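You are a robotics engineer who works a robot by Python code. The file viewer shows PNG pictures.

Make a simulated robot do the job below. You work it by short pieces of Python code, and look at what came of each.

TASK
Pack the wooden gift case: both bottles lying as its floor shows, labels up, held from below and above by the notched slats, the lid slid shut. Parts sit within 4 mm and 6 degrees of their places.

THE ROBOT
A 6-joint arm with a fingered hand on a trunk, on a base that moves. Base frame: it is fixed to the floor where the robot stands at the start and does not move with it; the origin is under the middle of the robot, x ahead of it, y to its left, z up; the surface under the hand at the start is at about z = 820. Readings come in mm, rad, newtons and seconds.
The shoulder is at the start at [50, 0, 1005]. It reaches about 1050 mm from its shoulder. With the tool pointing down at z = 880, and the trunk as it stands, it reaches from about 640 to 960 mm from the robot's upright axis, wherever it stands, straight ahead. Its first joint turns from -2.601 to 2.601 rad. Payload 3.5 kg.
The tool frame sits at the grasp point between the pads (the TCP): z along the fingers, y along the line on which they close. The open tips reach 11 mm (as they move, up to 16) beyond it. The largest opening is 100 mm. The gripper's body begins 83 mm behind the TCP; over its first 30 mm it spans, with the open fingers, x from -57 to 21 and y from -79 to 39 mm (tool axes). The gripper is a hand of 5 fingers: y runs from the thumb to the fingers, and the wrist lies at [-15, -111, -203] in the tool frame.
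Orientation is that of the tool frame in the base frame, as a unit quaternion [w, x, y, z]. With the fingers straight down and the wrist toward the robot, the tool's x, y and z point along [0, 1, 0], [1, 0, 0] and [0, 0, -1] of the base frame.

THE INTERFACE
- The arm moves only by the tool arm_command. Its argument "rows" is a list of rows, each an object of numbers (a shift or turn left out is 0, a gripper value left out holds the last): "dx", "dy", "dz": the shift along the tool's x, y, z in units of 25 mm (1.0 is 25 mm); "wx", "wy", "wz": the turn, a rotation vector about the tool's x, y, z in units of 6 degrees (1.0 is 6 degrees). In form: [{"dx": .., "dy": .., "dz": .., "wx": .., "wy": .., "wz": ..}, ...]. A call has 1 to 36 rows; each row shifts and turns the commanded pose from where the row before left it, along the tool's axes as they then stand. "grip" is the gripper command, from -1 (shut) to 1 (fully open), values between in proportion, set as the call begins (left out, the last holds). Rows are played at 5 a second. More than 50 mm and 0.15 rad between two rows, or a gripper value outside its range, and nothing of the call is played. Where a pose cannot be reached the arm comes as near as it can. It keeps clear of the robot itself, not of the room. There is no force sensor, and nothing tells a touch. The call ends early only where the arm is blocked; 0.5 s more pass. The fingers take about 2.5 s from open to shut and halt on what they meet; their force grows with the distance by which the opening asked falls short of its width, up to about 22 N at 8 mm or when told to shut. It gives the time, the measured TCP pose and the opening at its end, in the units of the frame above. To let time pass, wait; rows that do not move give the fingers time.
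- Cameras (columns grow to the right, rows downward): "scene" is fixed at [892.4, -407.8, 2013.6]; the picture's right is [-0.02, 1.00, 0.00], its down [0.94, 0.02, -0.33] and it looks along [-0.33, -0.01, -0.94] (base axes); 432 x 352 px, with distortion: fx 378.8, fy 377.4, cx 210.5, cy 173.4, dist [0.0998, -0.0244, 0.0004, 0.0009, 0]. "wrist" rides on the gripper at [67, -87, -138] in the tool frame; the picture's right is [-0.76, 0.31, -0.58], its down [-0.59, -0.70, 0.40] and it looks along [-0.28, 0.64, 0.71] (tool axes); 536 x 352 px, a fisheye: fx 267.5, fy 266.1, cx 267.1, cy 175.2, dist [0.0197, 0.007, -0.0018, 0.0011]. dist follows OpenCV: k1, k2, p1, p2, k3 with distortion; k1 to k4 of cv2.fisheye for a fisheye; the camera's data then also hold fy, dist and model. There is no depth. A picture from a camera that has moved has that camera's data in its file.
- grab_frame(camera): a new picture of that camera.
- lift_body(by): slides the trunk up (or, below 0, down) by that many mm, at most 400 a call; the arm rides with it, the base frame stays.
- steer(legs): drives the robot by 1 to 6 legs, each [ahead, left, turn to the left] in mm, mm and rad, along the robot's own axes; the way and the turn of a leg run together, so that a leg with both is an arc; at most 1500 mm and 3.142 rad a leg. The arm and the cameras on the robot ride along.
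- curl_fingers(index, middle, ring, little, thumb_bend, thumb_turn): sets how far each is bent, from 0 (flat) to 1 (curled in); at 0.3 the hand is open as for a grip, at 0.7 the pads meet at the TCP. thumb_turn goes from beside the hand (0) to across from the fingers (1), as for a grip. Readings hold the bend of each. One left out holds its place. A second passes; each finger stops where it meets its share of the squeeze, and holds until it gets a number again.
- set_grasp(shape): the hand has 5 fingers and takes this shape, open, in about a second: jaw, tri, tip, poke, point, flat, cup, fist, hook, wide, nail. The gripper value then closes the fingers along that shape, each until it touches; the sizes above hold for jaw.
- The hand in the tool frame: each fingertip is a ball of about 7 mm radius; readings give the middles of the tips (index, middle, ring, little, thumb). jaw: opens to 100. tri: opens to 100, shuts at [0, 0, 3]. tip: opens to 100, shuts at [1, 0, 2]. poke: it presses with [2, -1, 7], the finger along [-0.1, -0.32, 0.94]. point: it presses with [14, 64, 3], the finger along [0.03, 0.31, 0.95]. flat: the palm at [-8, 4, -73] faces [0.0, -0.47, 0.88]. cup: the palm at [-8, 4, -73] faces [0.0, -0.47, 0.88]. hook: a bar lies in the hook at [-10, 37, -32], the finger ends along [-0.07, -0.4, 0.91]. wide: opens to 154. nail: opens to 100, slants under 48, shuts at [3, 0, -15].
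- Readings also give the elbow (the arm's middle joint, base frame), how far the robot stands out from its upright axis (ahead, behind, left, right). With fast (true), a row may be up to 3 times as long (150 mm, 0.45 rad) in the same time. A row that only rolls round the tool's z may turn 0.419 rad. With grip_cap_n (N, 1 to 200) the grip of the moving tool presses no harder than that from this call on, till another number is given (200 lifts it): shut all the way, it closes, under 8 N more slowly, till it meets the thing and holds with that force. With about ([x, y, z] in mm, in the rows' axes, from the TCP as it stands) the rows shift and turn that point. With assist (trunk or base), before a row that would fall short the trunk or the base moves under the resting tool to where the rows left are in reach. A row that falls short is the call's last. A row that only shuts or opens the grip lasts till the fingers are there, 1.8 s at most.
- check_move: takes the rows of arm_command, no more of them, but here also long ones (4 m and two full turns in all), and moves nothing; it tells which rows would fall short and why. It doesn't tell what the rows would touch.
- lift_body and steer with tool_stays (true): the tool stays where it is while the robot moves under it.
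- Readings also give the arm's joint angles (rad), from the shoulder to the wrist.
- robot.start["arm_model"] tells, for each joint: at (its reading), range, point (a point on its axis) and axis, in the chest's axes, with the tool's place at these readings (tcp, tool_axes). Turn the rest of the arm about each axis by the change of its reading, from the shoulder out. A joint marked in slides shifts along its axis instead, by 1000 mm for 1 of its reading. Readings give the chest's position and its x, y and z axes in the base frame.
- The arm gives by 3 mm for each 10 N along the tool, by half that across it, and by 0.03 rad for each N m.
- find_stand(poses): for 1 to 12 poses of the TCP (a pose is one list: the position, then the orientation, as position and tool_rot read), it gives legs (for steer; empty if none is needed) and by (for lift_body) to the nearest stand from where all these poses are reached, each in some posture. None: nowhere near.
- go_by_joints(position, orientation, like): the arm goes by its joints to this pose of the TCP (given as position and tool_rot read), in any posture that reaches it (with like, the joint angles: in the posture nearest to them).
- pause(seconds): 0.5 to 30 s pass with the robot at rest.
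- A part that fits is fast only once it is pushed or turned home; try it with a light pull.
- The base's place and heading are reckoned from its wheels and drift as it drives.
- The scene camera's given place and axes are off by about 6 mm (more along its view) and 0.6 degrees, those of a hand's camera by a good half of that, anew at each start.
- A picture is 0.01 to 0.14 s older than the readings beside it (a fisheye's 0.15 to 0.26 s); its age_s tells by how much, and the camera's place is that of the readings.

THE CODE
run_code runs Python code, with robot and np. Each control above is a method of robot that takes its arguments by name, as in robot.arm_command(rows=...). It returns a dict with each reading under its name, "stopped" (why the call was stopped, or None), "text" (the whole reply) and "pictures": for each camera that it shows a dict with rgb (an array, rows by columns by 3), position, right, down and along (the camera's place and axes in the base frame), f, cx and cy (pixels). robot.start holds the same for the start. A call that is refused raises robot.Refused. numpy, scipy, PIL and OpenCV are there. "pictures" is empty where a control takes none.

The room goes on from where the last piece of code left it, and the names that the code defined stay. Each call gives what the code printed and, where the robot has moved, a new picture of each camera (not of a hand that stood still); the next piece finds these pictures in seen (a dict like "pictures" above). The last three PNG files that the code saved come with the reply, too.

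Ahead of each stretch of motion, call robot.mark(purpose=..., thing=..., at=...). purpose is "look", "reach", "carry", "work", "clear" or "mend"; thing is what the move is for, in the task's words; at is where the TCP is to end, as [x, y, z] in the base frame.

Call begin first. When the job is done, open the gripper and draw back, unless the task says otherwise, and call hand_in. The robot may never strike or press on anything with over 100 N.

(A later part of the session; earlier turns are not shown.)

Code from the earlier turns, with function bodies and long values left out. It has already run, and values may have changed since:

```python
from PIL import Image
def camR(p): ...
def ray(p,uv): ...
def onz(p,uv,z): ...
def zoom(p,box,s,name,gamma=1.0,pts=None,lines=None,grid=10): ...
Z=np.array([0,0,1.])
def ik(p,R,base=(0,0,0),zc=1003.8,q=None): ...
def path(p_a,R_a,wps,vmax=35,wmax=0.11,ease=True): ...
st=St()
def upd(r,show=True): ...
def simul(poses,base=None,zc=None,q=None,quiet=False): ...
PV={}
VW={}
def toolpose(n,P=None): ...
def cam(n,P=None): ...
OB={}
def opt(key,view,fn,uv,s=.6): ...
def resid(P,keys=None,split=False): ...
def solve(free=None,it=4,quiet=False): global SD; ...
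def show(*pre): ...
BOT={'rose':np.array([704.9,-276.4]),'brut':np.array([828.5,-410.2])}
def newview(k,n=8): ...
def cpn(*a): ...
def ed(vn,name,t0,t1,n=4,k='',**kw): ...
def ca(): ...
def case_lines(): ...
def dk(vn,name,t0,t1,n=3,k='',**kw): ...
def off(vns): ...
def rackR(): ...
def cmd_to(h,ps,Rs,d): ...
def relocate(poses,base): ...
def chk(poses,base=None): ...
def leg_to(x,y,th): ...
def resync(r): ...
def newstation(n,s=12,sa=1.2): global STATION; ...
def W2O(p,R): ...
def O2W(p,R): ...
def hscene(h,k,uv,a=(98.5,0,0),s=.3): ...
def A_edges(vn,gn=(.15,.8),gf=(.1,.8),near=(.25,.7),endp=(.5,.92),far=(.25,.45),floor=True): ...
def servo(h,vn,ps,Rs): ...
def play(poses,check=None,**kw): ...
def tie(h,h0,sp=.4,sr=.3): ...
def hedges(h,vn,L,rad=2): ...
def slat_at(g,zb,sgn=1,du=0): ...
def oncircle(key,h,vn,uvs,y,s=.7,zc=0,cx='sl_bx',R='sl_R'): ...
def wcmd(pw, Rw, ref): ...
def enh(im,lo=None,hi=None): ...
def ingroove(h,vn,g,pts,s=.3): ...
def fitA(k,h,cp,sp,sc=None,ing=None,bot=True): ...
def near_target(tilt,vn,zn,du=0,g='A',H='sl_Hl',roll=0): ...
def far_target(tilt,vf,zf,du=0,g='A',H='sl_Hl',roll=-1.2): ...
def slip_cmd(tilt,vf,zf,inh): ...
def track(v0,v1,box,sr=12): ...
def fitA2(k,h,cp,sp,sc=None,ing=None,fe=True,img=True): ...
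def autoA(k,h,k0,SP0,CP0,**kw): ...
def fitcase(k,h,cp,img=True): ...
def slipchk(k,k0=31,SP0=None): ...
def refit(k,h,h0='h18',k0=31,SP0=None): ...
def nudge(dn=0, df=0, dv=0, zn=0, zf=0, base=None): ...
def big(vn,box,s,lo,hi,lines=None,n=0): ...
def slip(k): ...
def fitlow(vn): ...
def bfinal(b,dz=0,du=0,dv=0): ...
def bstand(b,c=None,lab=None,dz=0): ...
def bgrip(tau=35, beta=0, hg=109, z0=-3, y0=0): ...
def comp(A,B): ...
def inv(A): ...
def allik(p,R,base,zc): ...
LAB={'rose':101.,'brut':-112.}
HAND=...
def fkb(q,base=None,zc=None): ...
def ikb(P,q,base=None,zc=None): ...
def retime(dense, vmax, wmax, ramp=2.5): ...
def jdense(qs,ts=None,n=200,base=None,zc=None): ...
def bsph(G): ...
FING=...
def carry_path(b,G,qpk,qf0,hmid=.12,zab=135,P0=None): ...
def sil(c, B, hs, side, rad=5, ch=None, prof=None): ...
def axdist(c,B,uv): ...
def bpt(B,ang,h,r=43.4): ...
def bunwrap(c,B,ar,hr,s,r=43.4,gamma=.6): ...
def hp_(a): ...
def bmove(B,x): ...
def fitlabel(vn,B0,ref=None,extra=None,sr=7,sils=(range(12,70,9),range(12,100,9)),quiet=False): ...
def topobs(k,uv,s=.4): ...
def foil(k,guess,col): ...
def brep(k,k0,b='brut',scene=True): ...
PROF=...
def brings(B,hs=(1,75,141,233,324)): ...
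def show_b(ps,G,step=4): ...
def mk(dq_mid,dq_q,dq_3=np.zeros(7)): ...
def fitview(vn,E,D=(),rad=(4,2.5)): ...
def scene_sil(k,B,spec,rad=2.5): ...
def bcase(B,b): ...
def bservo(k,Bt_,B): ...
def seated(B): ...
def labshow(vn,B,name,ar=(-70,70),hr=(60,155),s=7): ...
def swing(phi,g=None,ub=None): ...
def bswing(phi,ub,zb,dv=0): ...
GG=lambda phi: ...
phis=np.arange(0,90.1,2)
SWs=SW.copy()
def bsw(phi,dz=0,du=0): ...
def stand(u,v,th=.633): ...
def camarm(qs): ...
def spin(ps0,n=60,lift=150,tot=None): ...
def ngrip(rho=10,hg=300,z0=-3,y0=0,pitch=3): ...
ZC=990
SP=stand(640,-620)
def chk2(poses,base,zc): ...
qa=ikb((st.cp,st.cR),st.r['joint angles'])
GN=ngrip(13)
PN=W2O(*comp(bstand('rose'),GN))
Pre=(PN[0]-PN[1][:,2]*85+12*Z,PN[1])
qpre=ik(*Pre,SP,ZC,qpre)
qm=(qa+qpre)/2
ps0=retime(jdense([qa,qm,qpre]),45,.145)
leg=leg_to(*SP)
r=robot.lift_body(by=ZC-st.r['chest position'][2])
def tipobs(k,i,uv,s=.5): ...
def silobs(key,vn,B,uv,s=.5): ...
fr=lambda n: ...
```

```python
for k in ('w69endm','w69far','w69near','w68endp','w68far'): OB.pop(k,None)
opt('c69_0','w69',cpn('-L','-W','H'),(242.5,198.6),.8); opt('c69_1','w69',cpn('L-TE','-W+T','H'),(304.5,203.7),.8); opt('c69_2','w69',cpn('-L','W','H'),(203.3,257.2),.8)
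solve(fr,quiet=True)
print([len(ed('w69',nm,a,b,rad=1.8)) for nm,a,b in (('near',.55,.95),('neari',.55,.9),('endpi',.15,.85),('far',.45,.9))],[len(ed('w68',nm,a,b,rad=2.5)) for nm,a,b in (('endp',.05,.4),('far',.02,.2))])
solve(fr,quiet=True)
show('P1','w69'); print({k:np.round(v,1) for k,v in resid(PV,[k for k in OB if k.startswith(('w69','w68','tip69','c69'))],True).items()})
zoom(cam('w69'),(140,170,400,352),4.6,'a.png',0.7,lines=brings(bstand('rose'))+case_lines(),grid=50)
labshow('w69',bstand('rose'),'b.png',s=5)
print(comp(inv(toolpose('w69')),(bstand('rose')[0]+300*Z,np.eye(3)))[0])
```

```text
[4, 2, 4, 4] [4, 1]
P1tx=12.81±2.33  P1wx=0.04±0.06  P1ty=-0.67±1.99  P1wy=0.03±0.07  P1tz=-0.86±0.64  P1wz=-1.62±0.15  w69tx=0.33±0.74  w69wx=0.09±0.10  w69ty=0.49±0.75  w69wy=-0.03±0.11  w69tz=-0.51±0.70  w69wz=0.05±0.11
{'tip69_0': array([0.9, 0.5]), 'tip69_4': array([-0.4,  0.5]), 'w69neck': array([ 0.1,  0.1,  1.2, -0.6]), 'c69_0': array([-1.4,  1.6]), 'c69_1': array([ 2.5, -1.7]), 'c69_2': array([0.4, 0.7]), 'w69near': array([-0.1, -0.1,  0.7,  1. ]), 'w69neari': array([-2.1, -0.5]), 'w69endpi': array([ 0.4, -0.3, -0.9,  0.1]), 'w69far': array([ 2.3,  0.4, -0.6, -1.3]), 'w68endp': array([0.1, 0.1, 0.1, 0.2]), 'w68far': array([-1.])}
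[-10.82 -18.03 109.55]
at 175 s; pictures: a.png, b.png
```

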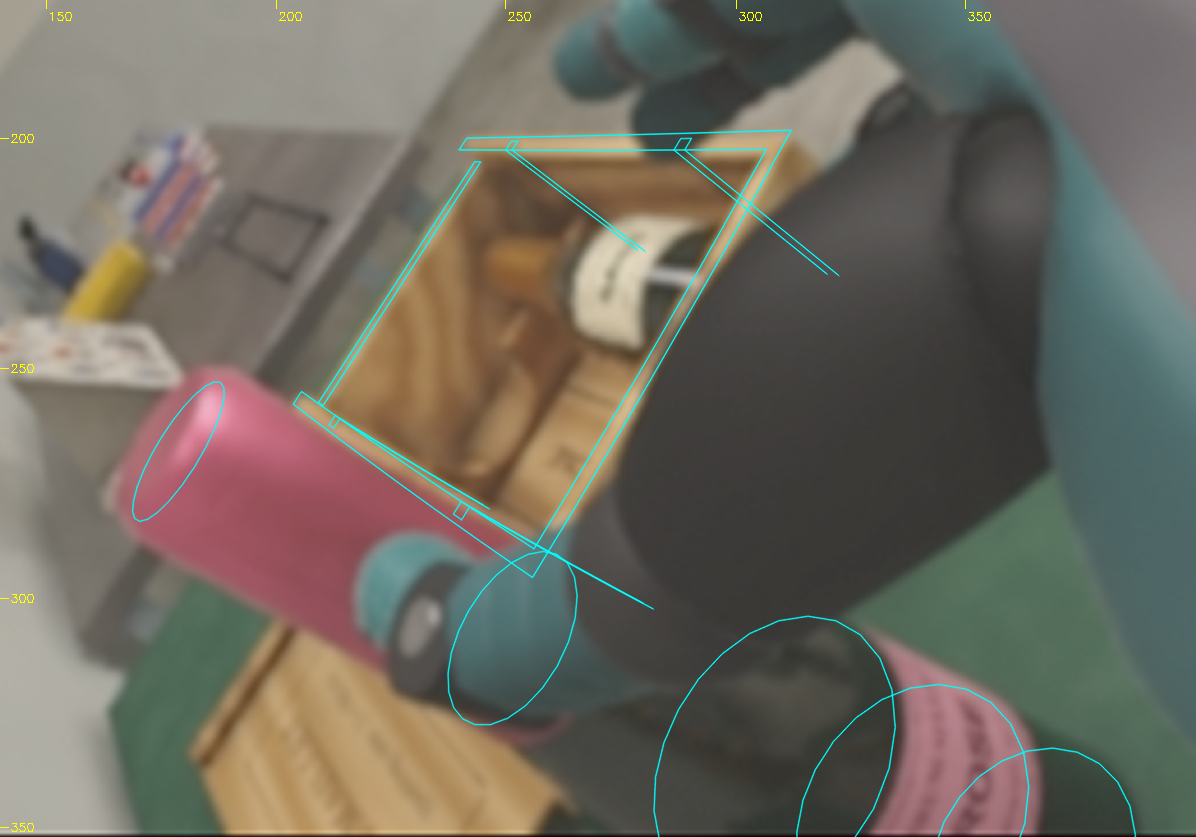

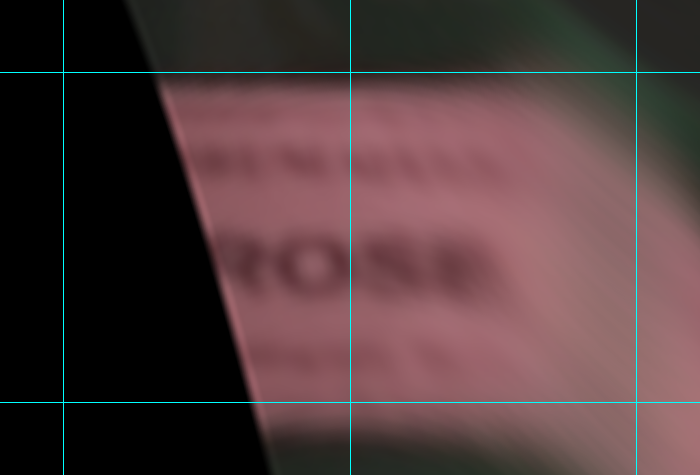

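```python
LAB['rose']=103.6
PNw=comp(bstand('rose'),GN); PN=wcmd(*PNw,'w69')
ps=path(st.cp,st.cR,[(PN[0]-PN[1][:,2]*60+3*Z,PN[1]),(PN[0]-PN[1][:,2]*28,PN[1])],16,.04); simul(ps)
robot.mark(purpose='reach',thing='rosé bottle',at=[float(x) for x in PN[0]])
r=play(ps)
newview(70)
zoom(cam('w70'),(100,120,400,352),4,'a.png',0.7,lines=brings(bstand('rose')),grid=50)
zoom(cam('s70'),(240,170,350,270),9,'b.png',0.7,pts=toolpose('w70')[0]+np.array(st.r['fingertips'])@toolpose('w70')[1].T,grid=10,lines=brings(bstand('rose'),(300,325)))
```

```text
n 8 min margins [1.49 0.64 9.   0.16 1.28 0.17 0.05] min|q6| 1.77 end q [ 1.08  1.74  0.    0.29 -1.56 -1.77  2.95] max step [0.02 0.01 0.   0.01 0.   0.02 0.01]
t 177.3 stopped None pos [ 708.2 -232.7 1120.2] err [ 0.13  0.12 -2.09] rot err deg [ 0.29 -0.22  0.03] gap 74.6
 q [1.073, 1.735, 0.0, 0.293, -1.56, -1.773, 2.951] chest [75.5, 250.3, 989.4] base [77.7, 253.2, 0.658]
 tips [[5.3, 43.8, 3.4], [-11.2, 44.0, 4.0], [-23.4, -22.9, -48.3], [-32.6, -18.1, -34.4], [0.6, -46.1, 3.3]] bend [0.4, 0.4, 0.99, 0.89, 0.4, 0.99]
at 177 s; pictures: scene, wrist, a.png, b.png
```

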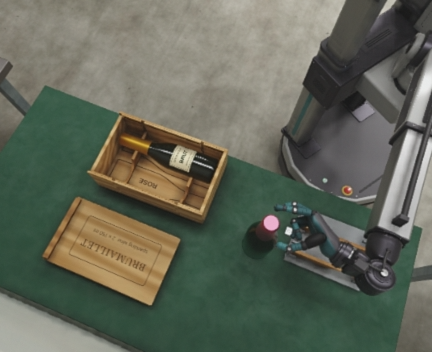

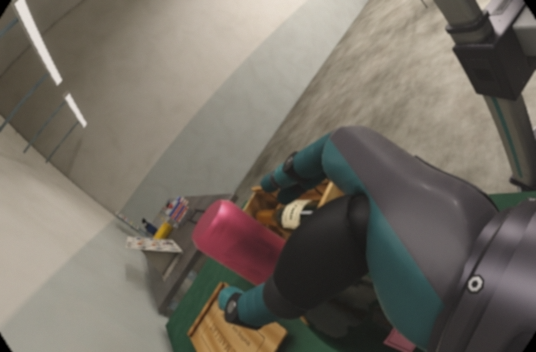

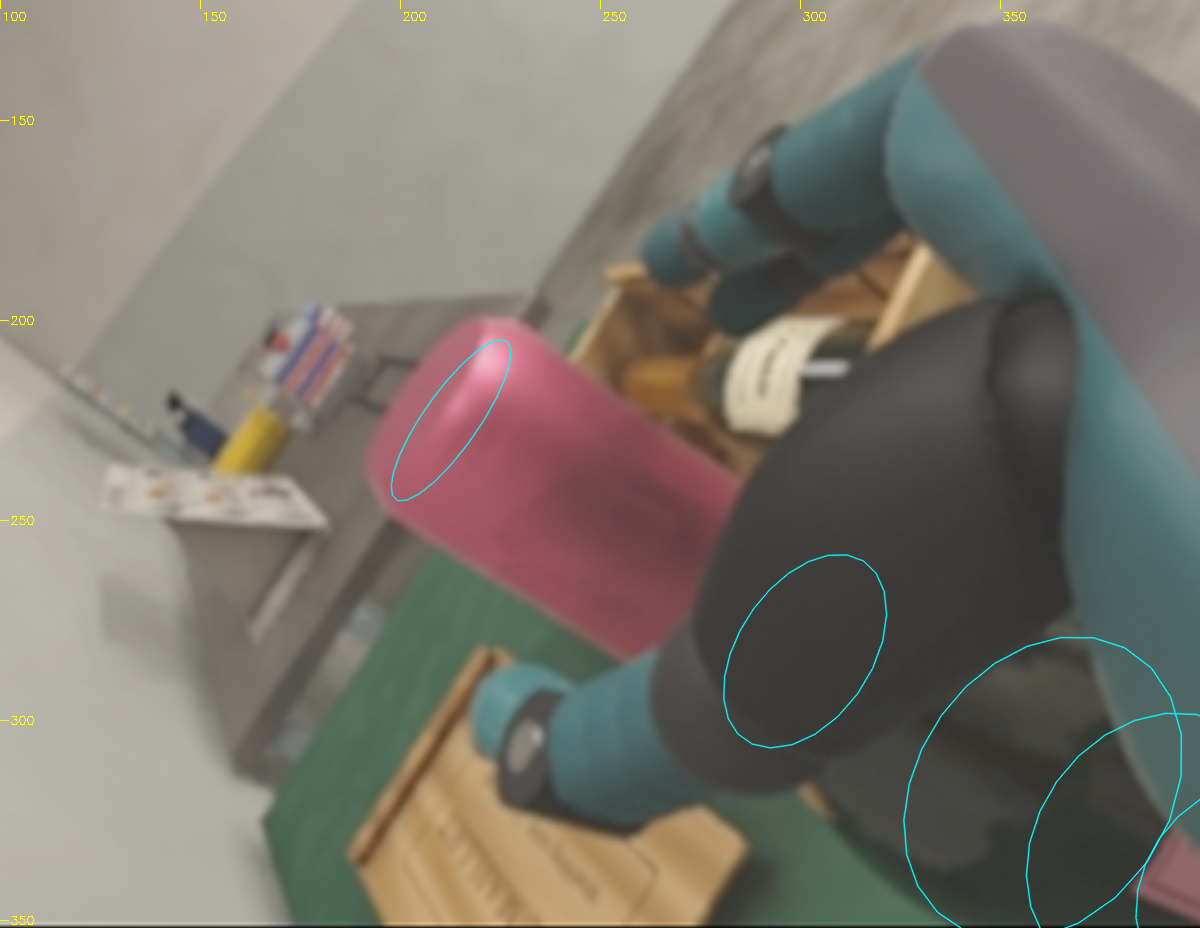

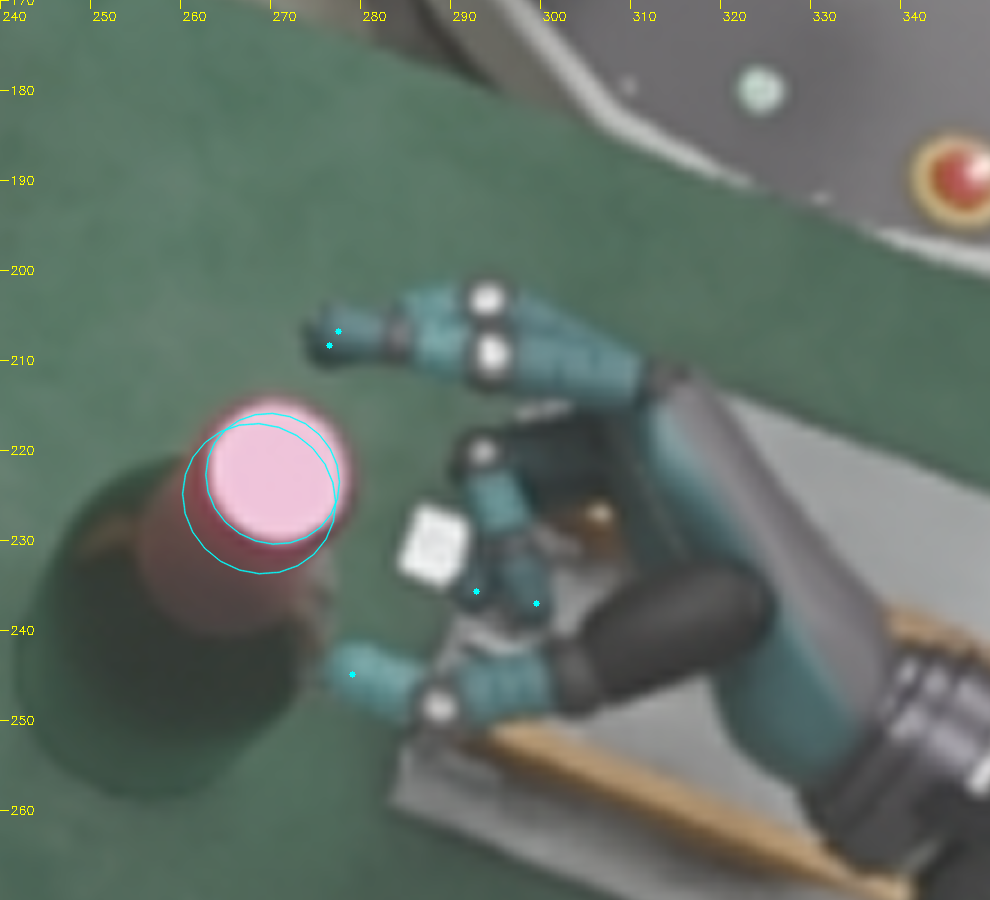

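```python
c=cam('w70'); B=bstand('rose'); dd=[]
for sd in (1,-1):
    uv=sil(c,B,range(288,319,6),sd,rad=5); h,rr=axdist(c,B,uv); dd.append(np.median(np.abs(rr)-20)); print(sd,h.round(0),rr.round(1))
e1=c['position'][:2]-BOT['rose']; e1/=np.linalg.norm(e1); e2=np.array([-e1[1],e1[0]]); lat=(dd[0]-dd[1])/2; print('lateral',lat,e2)
sc=onz(cam('s70'),[foil(70,(271,222),'rose')],PV['zt']+327)[0][:2]-BOT['rose']; print('scene',sc,sc@e1,sc@e2)
BOT['rose']=BOT['rose']+lat*e2+(sc@e1)*e1*.7
PN=wcmd(*comp(bstand('rose'),ngrip(13,301,-2.5)),'w70'); print(PN[0]-st.cp)
r=play(path(st.cp,st.cR,[PN],9,.03),check=False)
upd(robot.curl_fingers(index=.62,middle=.62,ring=1,little=1,thumb_bend=.62,thumb_turn=1))
upd(robot.pause(seconds=.7))
newview(71)
zoom(cam('w71'),(150,120,400,352),4,'a.png',0.7,lines=brings(bstand('rose')),grid=50)
zoom(cam('s71'),(240,180,340,270),9,'b.png',0.7,pts=toolpose('w71')[0]+np.array(st.r['fingertips'])@toolpose('w71')[1].T,grid=10,lines=brings(bstand('rose'),(300,325)))
```

```text
1 [288. 294. 300. 306. 312. 319.] [21.4 21.2 21.3 21.6 20.6 22.2]
-1 [288. 294. 300. 306. 312. 319.] [-20.1 -19.9 -20.  -20.  -20.  -20.4]
lateral 0.672851885431375 [-0.9   0.44]
scene [-1.15  0.76] 0.177097861123128 1.3707790856973945
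[  0.87 -27.7    0.61]
t 179.0 stopped None pos [ 711.9 -262.4 1122.3] err [ 2.96 -1.88 -0.6 ] rot err deg [ 0.42 -0.35 -0.12] gap 74.6
 q [1.107, 1.735, 0.0, 0.307, -1.555, -1.738, 2.951] chest [75.5, 250.2, 989.4] base [77.7, 253.2, 0.658]
 tips [[5.3, 43.8, 3.4], [-11.2, 44.0, 4.0], [-22.8, -22.1, -51.6], [-33.0, -20.1, -48.6], [0.6, -46.1, 3.3]] bend [0.4, 0.4, 1.0, 0.97, 0.4, 0.99]
t 180.3 stopped None pos [ 711.4 -262.3 1122.4] err [ 2.46 -1.78 -0.5 ] rot err deg [ 0.3  -0.24 -0.12] gap 35.3
 q [1.107, 1.735, 0.0, 0.305, -1.555, -1.738, 2.951] chest [75.3, 250.2, 989.4] base [77.7, 253.2, 0.658]
 tips [[6.8, 24.8, 4.9], [-11.1, 23.8, 6.0], [-22.8, -22.1, -51.6], [-34.3, -18.7, -53.0], [-1.1, -25.3, 3.6]] bend [0.54, 0.56, 1.0, 0.99, 0.6, 1.0]
t 181.0 stopped None pos [ 710.1 -261.8 1122.3] err [ 1.16 -1.28 -0.6 ] rot err deg [ 0.3  -0.35 -0.  ] gap 35.6
 q [1.107, 1.737, 0.0, 0.305, -1.555, -1.737, 2.951] chest [75.3, 250.2, 989.4] base [77.7, 253.2, 0.658]
 tips [[6.8, 24.8, 4.9], [-11.1, 23.8, 6.0], [-22.8, -22.1, -51.6], [-34.3, -18.7, -53.0], [-1.1, -25.3, 3.6]] bend [0.53, 0.56, 1.0, 0.99, 0.58, 1.0]
at 181 s; pictures: scene, wrist, a.png, b.png
```

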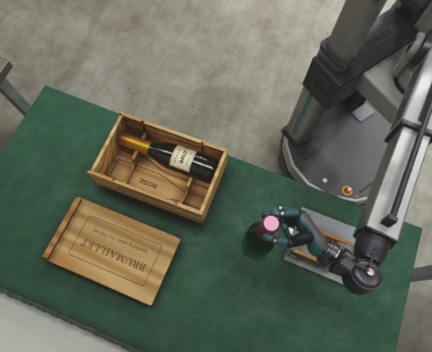

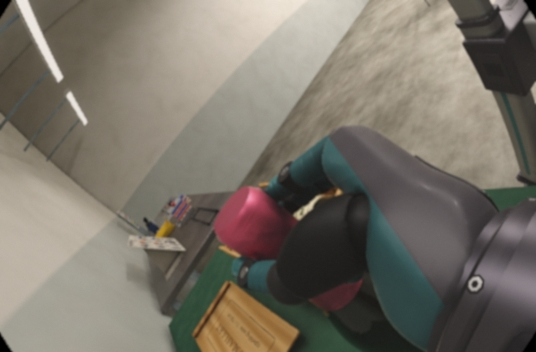

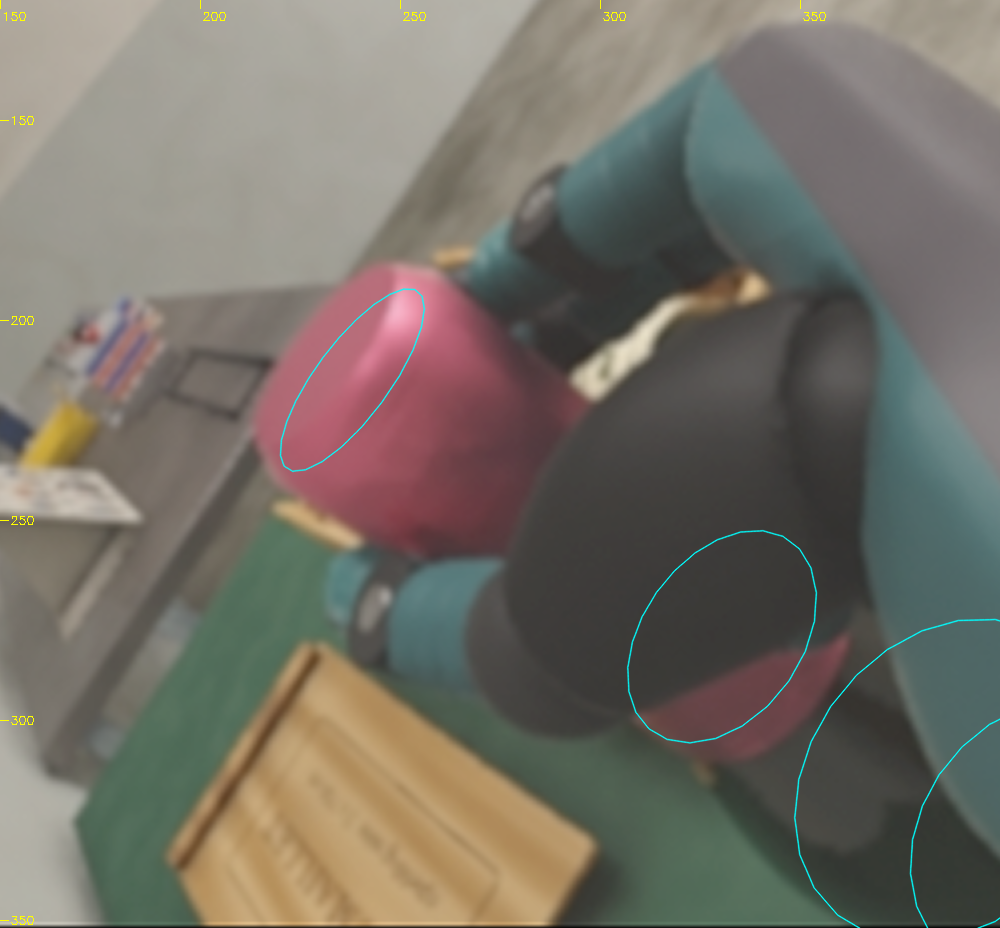

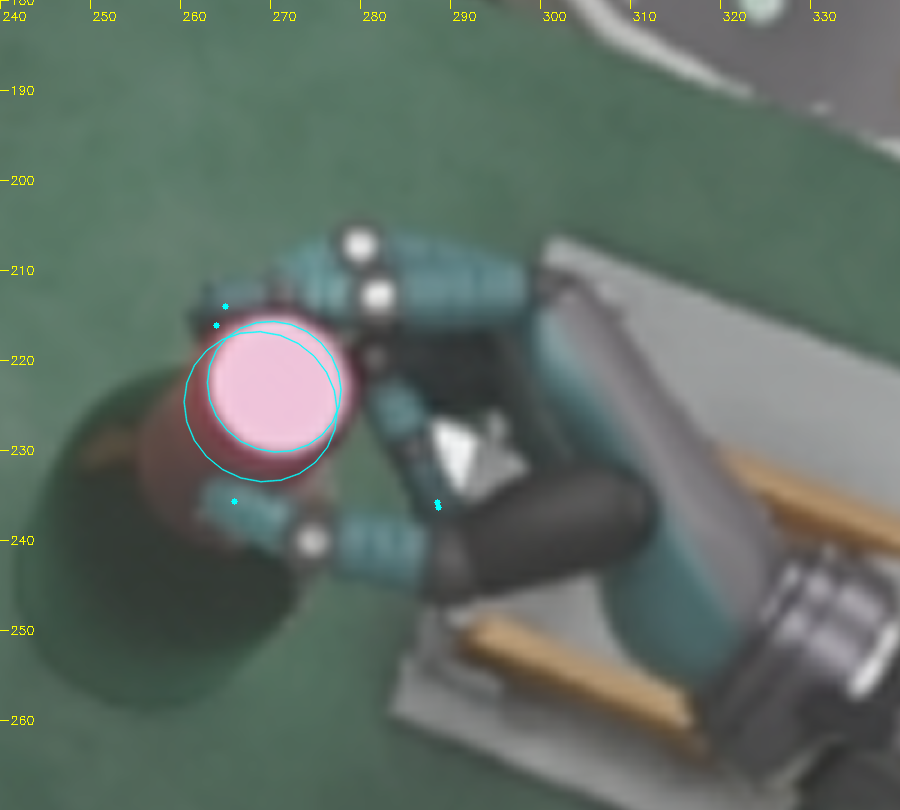

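```python
import inspect
zoom(cam('s71'),(0,0,432,352),2.5,'a.png',grid=20); zoom(cam('w71'),(0,0,536,352),2,'b.png',grid=20)
print(BOT,LAB,ca())
Bt=bstand('rose'); GR=comp(inv(Bt),toolpose('w71')); print(GR)
tot=(ca()+270)-LAB['rose']; print(tot)
print(st.cp,st.p)
sp=spin(None,60,150,tot); simul(sp)
print(sp[0],sp[-1])
print(np.c_[phis,SWs])
print(HAND,FING if 'FING' in globals() else None)
```

```text
{'rose': array([ 707.75, -277.19]), 'brut': array([ 835.71, -407.73])} {'rose': 103.6, 'brut': -100.6} -19.336654836240477
(array([ -4.05,   0.58, 301.97]), array([[-0.05,  0.23, -0.97],
       [ 0.01,  0.97,  0.23],
       [ 1.  , -0.  , -0.05]]))
147.06334516375952
[ 708.94 -260.52 1122.9 ] [ 710.1 -261.8 1122.3]
n 60 min margins [ 0.88  0.42  9.   -0.01  1.3   0.28  0.08] min|q6| 0.46 end q [ 1.69  1.92  0.    0.33  1.48 -1.44  0.32] max step [0.02 0.01 0.   0.01 0.14 0.05 0.12]
(array([ 709.29, -260.97, 1145.84]), array([[ 0.  , -1.  ,  0.04],
       [-0.05, -0.04, -1.  ],
       [ 1.  , -0.  , -0.05]])) (array([ 710.64, -255.3 , 1270.83]), array([[ 0.03,  0.86,  0.51],
       [ 0.05, -0.51,  0.86],
       [ 1.  ,  0.  , -0.05]]))
[[   0.   -123.8    32.81]
 [   2.   -124.41   32.99]
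 [   4.   -125.08   33.17]
 [   6.   -125.8    33.36]
 [   8.   -126.56   33.52]
 [  10.   -127.33   33.71]
 [  12.   -127.95   33.96]
 [  14.   -128.62   34.22]
 [  16.   -129.34   34.48]
 [  18.   -130.11   34.8 ]
 [  20.   -130.93   35.16]
 [  22.   -131.59   35.53]
 [  24.   -132.27   35.9 ]
 [  26.   -132.98   36.26]
 [  28.   -133.73   36.61]
 [  30.   -134.52   36.96]
 [  32.   -135.36   37.33]
 [  34.   -136.24   37.72]
 [  36.   -137.17   38.1 ]
 [  38.   -138.11   38.41]
 [  40.   -139.06   38.44]
 [  42.   -140.05   38.19]
 [  44.   -141.08   37.95]
 [  46.   -142.14   37.92]
 [  48.   -143.23   38.11]
 [  50.   -143.35   38.52]
 [  52.   -143.51   39.13]
 [  54.   -143.66   39.9 ]
 [  56.   -143.82   40.75]
 [  58.   -144.51   41.62]
 [  60.   -145.23   42.45]
 [  62.   -145.97   43.25]
 [  64.   -146.73   44.  ]
 [  66.   -148.26   44.72]
 [  68.   -149.8    45.4 ]
 [  70.   -151.32   46.05]
 [  72.   -152.85   46.67]
 [  74.   -154.16   47.26]
 [  76.   -155.47   47.88]
 [  78.   -156.79   48.61]
 [  80.   -158.13   49.49]
 [  82.   -158.95   50.56]
 [  84.   -159.74   51.84]
 [  86.   -160.52   53.16]
 [  88.   -161.31   55.  ]
 [  90.   -162.1    57.06]]
[[ -15. -111. -203.   47.]
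 [ -15.  -78. -158.   40.]
 [ -15.  -48. -118.   33.]
 [   0.  -10.  -95.   22.]
 [ -35.  -10.  -95.   24.]
 [   2.   22.  -75.   15.]
 [ -20.   24.  -75.   15.]
 [ -42.   20.  -78.   15.]
 [   0.  -35.  -65.   22.]
 [  73.  -93. -146.   19.]
 [  40.  -86. -152.    9.]] [[  6.  66.   0.   8.]
 [-11.  68.   4.   8.]
 [-28.  68.   0.   8.]
 [-43.  64. -21.   8.]
 [  0. -68.   3.   8.]
 [  6.  62. -30.  11.]
 [-28.  62. -30.  11.]
 [  0. -60. -30.  13.]]
at 181 s; pictures: a.png, b.png
```

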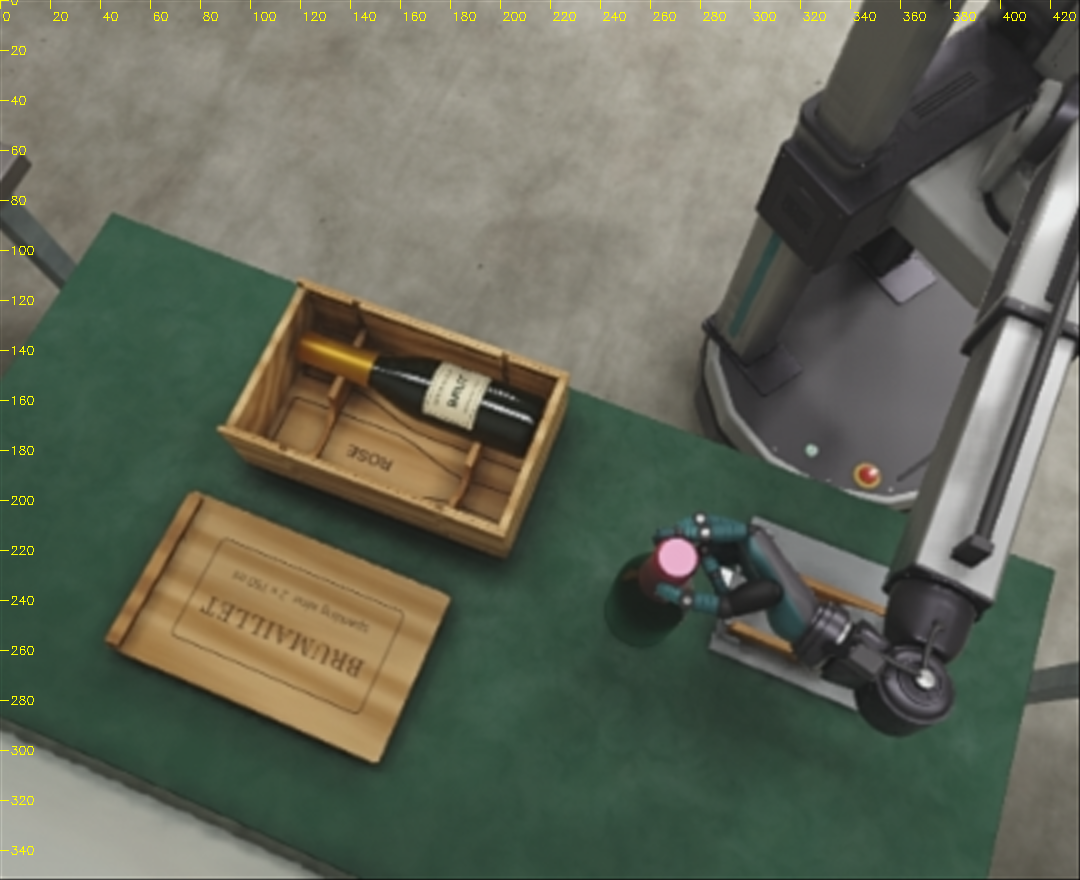

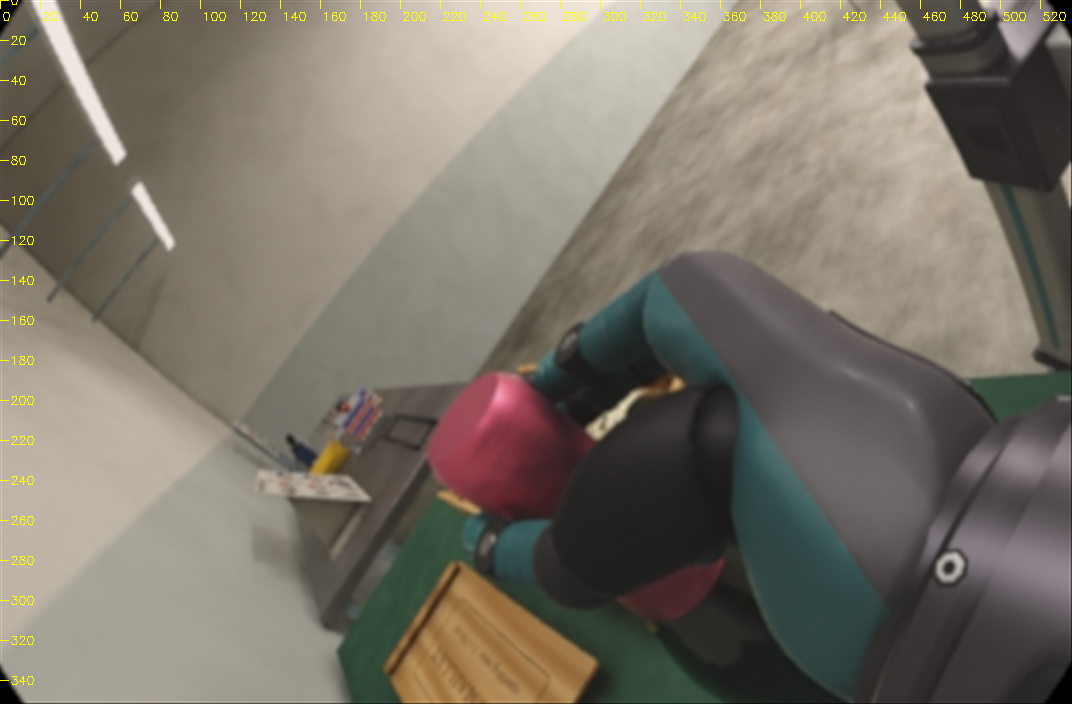

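```python
robot.mark(purpose='carry',thing='rosé bottle',at=[float(x) for x in comp(bfinal('rose'),GN)[0]])
p0,R0=st.cp.copy(),st.cR.copy()
play([(p0+Z*d,R0) for d in (1.5,4,7,10,13,15,16)],check=False)
newview(72)
a=zoom(cam('w71'),(190,140,380,340),3,'a.png',grid=20); b=zoom(cam('w72'),(190,140,380,340),3,'a.png',grid=20)
Image.fromarray(np.hstack([a,b])).save('a.png')
a=zoom(cam('s71'),(230,195,310,270),7,'b.png',gamma=.6,grid=20); b=zoom(cam('s72'),(230,195,310,270),7,'b.png',gamma=.6,grid=20)
Image.fromarray(np.hstack([a,b])).save('b.png')
print(foil(71,(271,223),'rose'),foil(72,(271,223),'rose'))
```

```text
t 182.6 stopped None pos [ 710.8 -260.9 1135.9] err [ 1.86 -0.38 -3.  ] rot err deg [ 0.3  -0.35 -0.23] gap 30.4
 q [1.107, 1.752, 0.0, 0.309, -1.56, -1.74, 2.936] chest [75.1, 250.4, 988.6] base [77.7, 253.2, 0.658]
 tips [[5.8, 26.2, 3.9], [-11.6, 23.0, 4.4], [-22.8, -22.1, -51.6], [-34.3, -18.7, -53.0], [0.6, -19.3, 3.0]] bend [0.53, 0.57, 1.0, 0.99, 0.61, 1.0]
[270.87 222.59] [274.56 221.69]
at 183 s; pictures: scene, wrist, a.png, b.png
```

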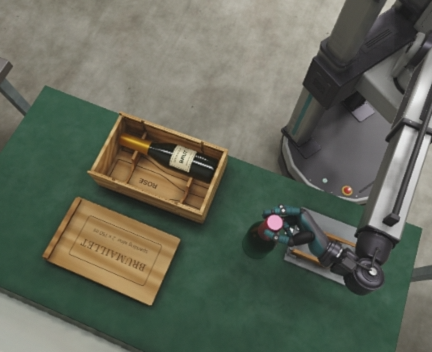

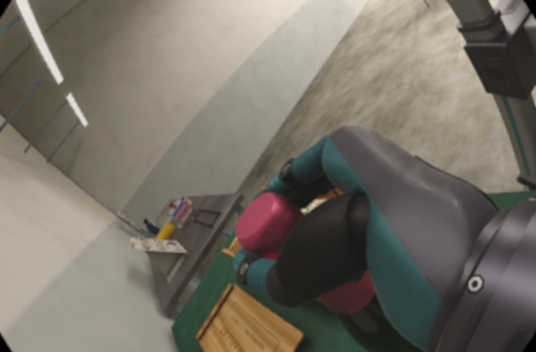

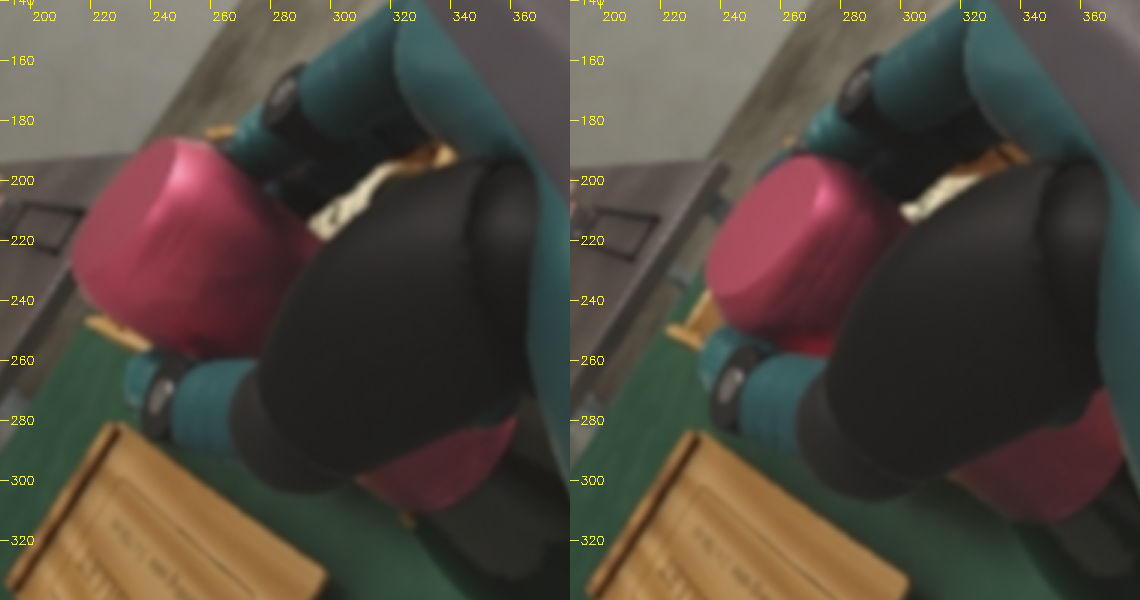

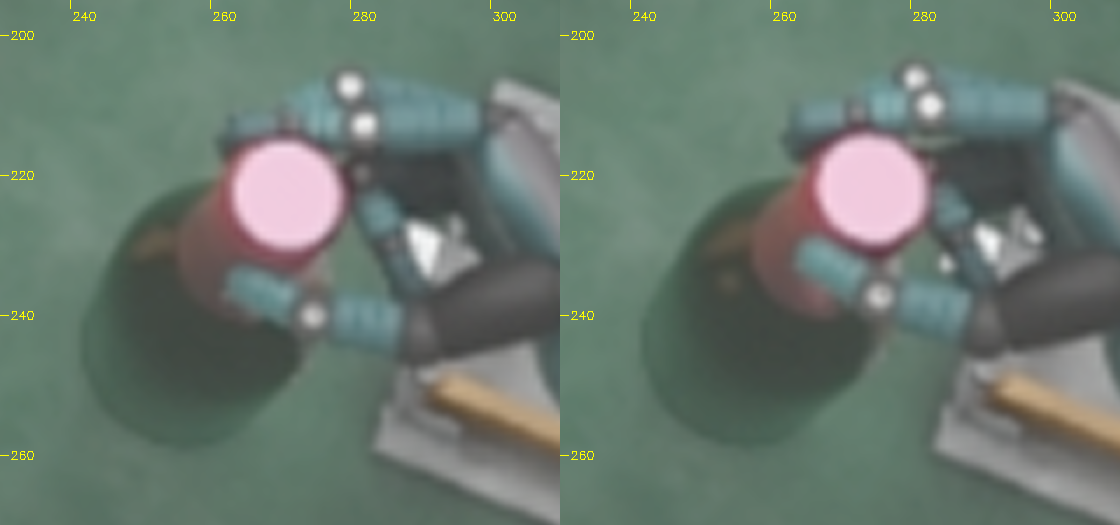

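```python
import linecache
ks=[k for k in linecache.cache if not k.endswith('.py')]
print(len(ks),ks[:3],ks[-3:])
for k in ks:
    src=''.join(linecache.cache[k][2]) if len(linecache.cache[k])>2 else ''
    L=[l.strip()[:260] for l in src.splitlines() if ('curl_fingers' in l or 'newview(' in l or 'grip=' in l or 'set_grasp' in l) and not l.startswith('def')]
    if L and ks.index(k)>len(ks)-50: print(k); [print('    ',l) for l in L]
for k in range(44,73):
    if 'w%d'%k in VW:
        r=VW['w%d'%k]['r']; print(k,r['time'],np.array(r['position']),r['bend'],r['finger_gap'],r['fingertips'][0],r['fingertips'][1],r['fingertips'][2],r['fingertips'][4])
```

```text
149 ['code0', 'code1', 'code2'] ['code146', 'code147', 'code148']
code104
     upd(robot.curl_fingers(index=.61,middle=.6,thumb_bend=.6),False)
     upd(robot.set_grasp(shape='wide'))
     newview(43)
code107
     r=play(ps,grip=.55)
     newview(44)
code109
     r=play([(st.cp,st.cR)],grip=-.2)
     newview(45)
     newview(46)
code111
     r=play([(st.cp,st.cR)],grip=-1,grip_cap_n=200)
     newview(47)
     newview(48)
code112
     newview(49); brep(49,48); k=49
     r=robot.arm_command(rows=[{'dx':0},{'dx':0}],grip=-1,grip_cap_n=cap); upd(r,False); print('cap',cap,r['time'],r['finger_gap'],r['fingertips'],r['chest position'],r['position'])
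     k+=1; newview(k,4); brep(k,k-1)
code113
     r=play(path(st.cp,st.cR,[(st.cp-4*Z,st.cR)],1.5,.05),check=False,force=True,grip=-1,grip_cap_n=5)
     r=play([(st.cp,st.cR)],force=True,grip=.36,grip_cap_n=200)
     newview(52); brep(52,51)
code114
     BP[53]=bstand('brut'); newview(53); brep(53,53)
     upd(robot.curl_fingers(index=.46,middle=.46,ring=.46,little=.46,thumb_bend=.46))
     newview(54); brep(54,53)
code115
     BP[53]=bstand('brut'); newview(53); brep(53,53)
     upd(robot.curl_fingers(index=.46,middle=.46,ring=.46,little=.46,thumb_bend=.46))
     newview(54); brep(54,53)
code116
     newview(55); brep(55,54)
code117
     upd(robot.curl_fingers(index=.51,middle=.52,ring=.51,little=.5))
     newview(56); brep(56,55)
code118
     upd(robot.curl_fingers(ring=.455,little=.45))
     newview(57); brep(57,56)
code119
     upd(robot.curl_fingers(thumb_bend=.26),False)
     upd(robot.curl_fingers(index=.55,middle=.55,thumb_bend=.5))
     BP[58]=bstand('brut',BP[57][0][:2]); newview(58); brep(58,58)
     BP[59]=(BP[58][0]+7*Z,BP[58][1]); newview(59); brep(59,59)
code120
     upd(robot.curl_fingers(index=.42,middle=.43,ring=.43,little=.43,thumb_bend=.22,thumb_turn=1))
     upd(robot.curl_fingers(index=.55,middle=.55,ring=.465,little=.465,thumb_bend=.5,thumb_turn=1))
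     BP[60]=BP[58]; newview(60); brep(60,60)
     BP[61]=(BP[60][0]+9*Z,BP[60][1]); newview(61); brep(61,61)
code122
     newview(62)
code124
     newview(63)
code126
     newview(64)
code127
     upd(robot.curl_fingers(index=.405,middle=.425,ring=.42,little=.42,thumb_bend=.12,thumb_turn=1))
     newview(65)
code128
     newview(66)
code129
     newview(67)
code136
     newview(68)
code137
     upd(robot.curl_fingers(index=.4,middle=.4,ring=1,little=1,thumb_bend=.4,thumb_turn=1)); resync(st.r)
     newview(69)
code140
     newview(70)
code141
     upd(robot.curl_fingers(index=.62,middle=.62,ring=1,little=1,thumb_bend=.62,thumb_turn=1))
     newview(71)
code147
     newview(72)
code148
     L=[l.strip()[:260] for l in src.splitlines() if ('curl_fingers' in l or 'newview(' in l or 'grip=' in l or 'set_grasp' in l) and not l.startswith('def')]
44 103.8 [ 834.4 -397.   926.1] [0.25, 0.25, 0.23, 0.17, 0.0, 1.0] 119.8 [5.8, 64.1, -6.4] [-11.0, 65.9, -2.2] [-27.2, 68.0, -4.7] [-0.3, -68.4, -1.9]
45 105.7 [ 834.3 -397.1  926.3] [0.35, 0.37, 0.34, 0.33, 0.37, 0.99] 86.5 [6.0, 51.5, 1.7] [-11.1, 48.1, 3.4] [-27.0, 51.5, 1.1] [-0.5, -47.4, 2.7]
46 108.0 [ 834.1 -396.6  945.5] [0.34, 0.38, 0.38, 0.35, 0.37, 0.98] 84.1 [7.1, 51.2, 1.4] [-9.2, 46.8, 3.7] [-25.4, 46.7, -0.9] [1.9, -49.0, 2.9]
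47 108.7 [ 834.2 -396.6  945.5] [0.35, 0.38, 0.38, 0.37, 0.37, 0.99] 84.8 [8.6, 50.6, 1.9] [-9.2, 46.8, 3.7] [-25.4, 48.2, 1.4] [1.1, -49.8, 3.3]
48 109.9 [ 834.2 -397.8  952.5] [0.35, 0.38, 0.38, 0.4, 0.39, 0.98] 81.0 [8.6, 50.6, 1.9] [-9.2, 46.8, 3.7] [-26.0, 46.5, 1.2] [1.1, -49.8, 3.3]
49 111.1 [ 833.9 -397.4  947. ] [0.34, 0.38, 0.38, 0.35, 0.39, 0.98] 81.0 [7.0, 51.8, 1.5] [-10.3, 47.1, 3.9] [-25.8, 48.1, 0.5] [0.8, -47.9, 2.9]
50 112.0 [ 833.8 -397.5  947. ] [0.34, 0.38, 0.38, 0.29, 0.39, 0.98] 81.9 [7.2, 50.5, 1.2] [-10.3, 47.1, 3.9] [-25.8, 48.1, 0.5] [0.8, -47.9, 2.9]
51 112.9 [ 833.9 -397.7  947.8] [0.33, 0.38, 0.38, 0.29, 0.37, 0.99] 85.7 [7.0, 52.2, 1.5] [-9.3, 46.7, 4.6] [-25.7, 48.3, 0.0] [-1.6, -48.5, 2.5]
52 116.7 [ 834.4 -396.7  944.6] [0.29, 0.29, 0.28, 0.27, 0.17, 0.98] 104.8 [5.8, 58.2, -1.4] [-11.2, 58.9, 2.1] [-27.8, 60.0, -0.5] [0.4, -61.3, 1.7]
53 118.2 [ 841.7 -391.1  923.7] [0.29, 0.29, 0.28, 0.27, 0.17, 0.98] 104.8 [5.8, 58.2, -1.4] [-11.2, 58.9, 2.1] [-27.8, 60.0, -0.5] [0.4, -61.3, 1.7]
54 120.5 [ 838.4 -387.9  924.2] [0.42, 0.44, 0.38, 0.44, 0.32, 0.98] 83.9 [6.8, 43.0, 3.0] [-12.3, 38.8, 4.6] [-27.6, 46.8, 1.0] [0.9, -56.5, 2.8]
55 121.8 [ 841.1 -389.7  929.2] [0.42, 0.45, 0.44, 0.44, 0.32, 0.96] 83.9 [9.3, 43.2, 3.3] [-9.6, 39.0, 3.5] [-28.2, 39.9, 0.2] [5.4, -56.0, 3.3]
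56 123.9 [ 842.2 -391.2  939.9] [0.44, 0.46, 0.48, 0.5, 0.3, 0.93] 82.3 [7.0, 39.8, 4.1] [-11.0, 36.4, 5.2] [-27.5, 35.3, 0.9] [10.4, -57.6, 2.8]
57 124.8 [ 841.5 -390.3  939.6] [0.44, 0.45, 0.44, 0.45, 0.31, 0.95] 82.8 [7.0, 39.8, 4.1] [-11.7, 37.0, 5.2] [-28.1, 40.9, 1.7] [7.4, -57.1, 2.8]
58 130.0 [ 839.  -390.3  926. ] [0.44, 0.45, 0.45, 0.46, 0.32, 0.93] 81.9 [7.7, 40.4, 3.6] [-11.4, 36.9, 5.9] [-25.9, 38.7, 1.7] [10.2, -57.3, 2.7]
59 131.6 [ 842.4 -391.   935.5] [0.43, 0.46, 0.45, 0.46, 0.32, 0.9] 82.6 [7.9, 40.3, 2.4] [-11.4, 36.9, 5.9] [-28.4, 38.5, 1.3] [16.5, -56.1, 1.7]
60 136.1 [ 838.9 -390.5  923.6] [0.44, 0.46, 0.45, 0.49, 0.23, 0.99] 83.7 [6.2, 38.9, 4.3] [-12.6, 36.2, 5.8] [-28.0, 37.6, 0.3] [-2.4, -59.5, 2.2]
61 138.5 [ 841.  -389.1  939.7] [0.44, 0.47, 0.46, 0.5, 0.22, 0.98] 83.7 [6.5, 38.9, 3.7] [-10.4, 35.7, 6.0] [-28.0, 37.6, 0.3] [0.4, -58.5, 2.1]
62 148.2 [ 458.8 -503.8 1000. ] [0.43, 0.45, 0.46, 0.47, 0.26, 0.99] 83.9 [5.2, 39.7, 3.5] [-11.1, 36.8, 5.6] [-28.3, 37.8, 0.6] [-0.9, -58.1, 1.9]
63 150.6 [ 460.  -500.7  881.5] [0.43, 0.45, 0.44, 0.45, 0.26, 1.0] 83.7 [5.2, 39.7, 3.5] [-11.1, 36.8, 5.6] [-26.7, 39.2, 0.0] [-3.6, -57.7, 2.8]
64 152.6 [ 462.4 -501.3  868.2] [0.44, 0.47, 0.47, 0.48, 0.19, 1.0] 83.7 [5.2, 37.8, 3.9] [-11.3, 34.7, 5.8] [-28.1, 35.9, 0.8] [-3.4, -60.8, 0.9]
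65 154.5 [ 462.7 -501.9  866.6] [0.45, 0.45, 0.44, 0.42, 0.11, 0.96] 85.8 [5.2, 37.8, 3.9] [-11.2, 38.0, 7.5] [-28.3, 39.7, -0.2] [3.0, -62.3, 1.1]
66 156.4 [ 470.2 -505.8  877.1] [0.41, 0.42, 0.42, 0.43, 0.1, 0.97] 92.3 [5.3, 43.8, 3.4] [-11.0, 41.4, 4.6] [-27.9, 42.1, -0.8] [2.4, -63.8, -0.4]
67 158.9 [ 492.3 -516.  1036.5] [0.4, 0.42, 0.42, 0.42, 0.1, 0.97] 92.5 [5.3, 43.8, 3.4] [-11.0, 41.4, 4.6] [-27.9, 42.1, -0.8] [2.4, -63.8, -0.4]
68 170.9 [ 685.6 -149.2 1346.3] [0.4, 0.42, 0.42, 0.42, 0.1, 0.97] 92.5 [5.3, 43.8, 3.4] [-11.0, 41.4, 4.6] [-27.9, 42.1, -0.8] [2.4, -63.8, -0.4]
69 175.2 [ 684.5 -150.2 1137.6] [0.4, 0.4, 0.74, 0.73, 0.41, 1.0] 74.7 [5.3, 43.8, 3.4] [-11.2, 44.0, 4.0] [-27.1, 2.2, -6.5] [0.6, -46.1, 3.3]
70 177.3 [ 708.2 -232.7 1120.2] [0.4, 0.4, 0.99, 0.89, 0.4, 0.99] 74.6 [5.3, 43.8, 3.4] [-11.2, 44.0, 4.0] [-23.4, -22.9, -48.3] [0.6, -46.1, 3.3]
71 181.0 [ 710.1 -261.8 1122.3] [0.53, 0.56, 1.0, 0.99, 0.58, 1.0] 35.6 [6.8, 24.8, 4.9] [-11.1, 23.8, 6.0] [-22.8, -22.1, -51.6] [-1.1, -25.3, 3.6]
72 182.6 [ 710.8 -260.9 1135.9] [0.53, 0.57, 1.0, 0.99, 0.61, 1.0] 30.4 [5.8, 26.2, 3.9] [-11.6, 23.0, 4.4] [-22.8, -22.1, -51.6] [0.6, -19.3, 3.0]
at 183 s; pictures: none, as the robot has not moved
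```

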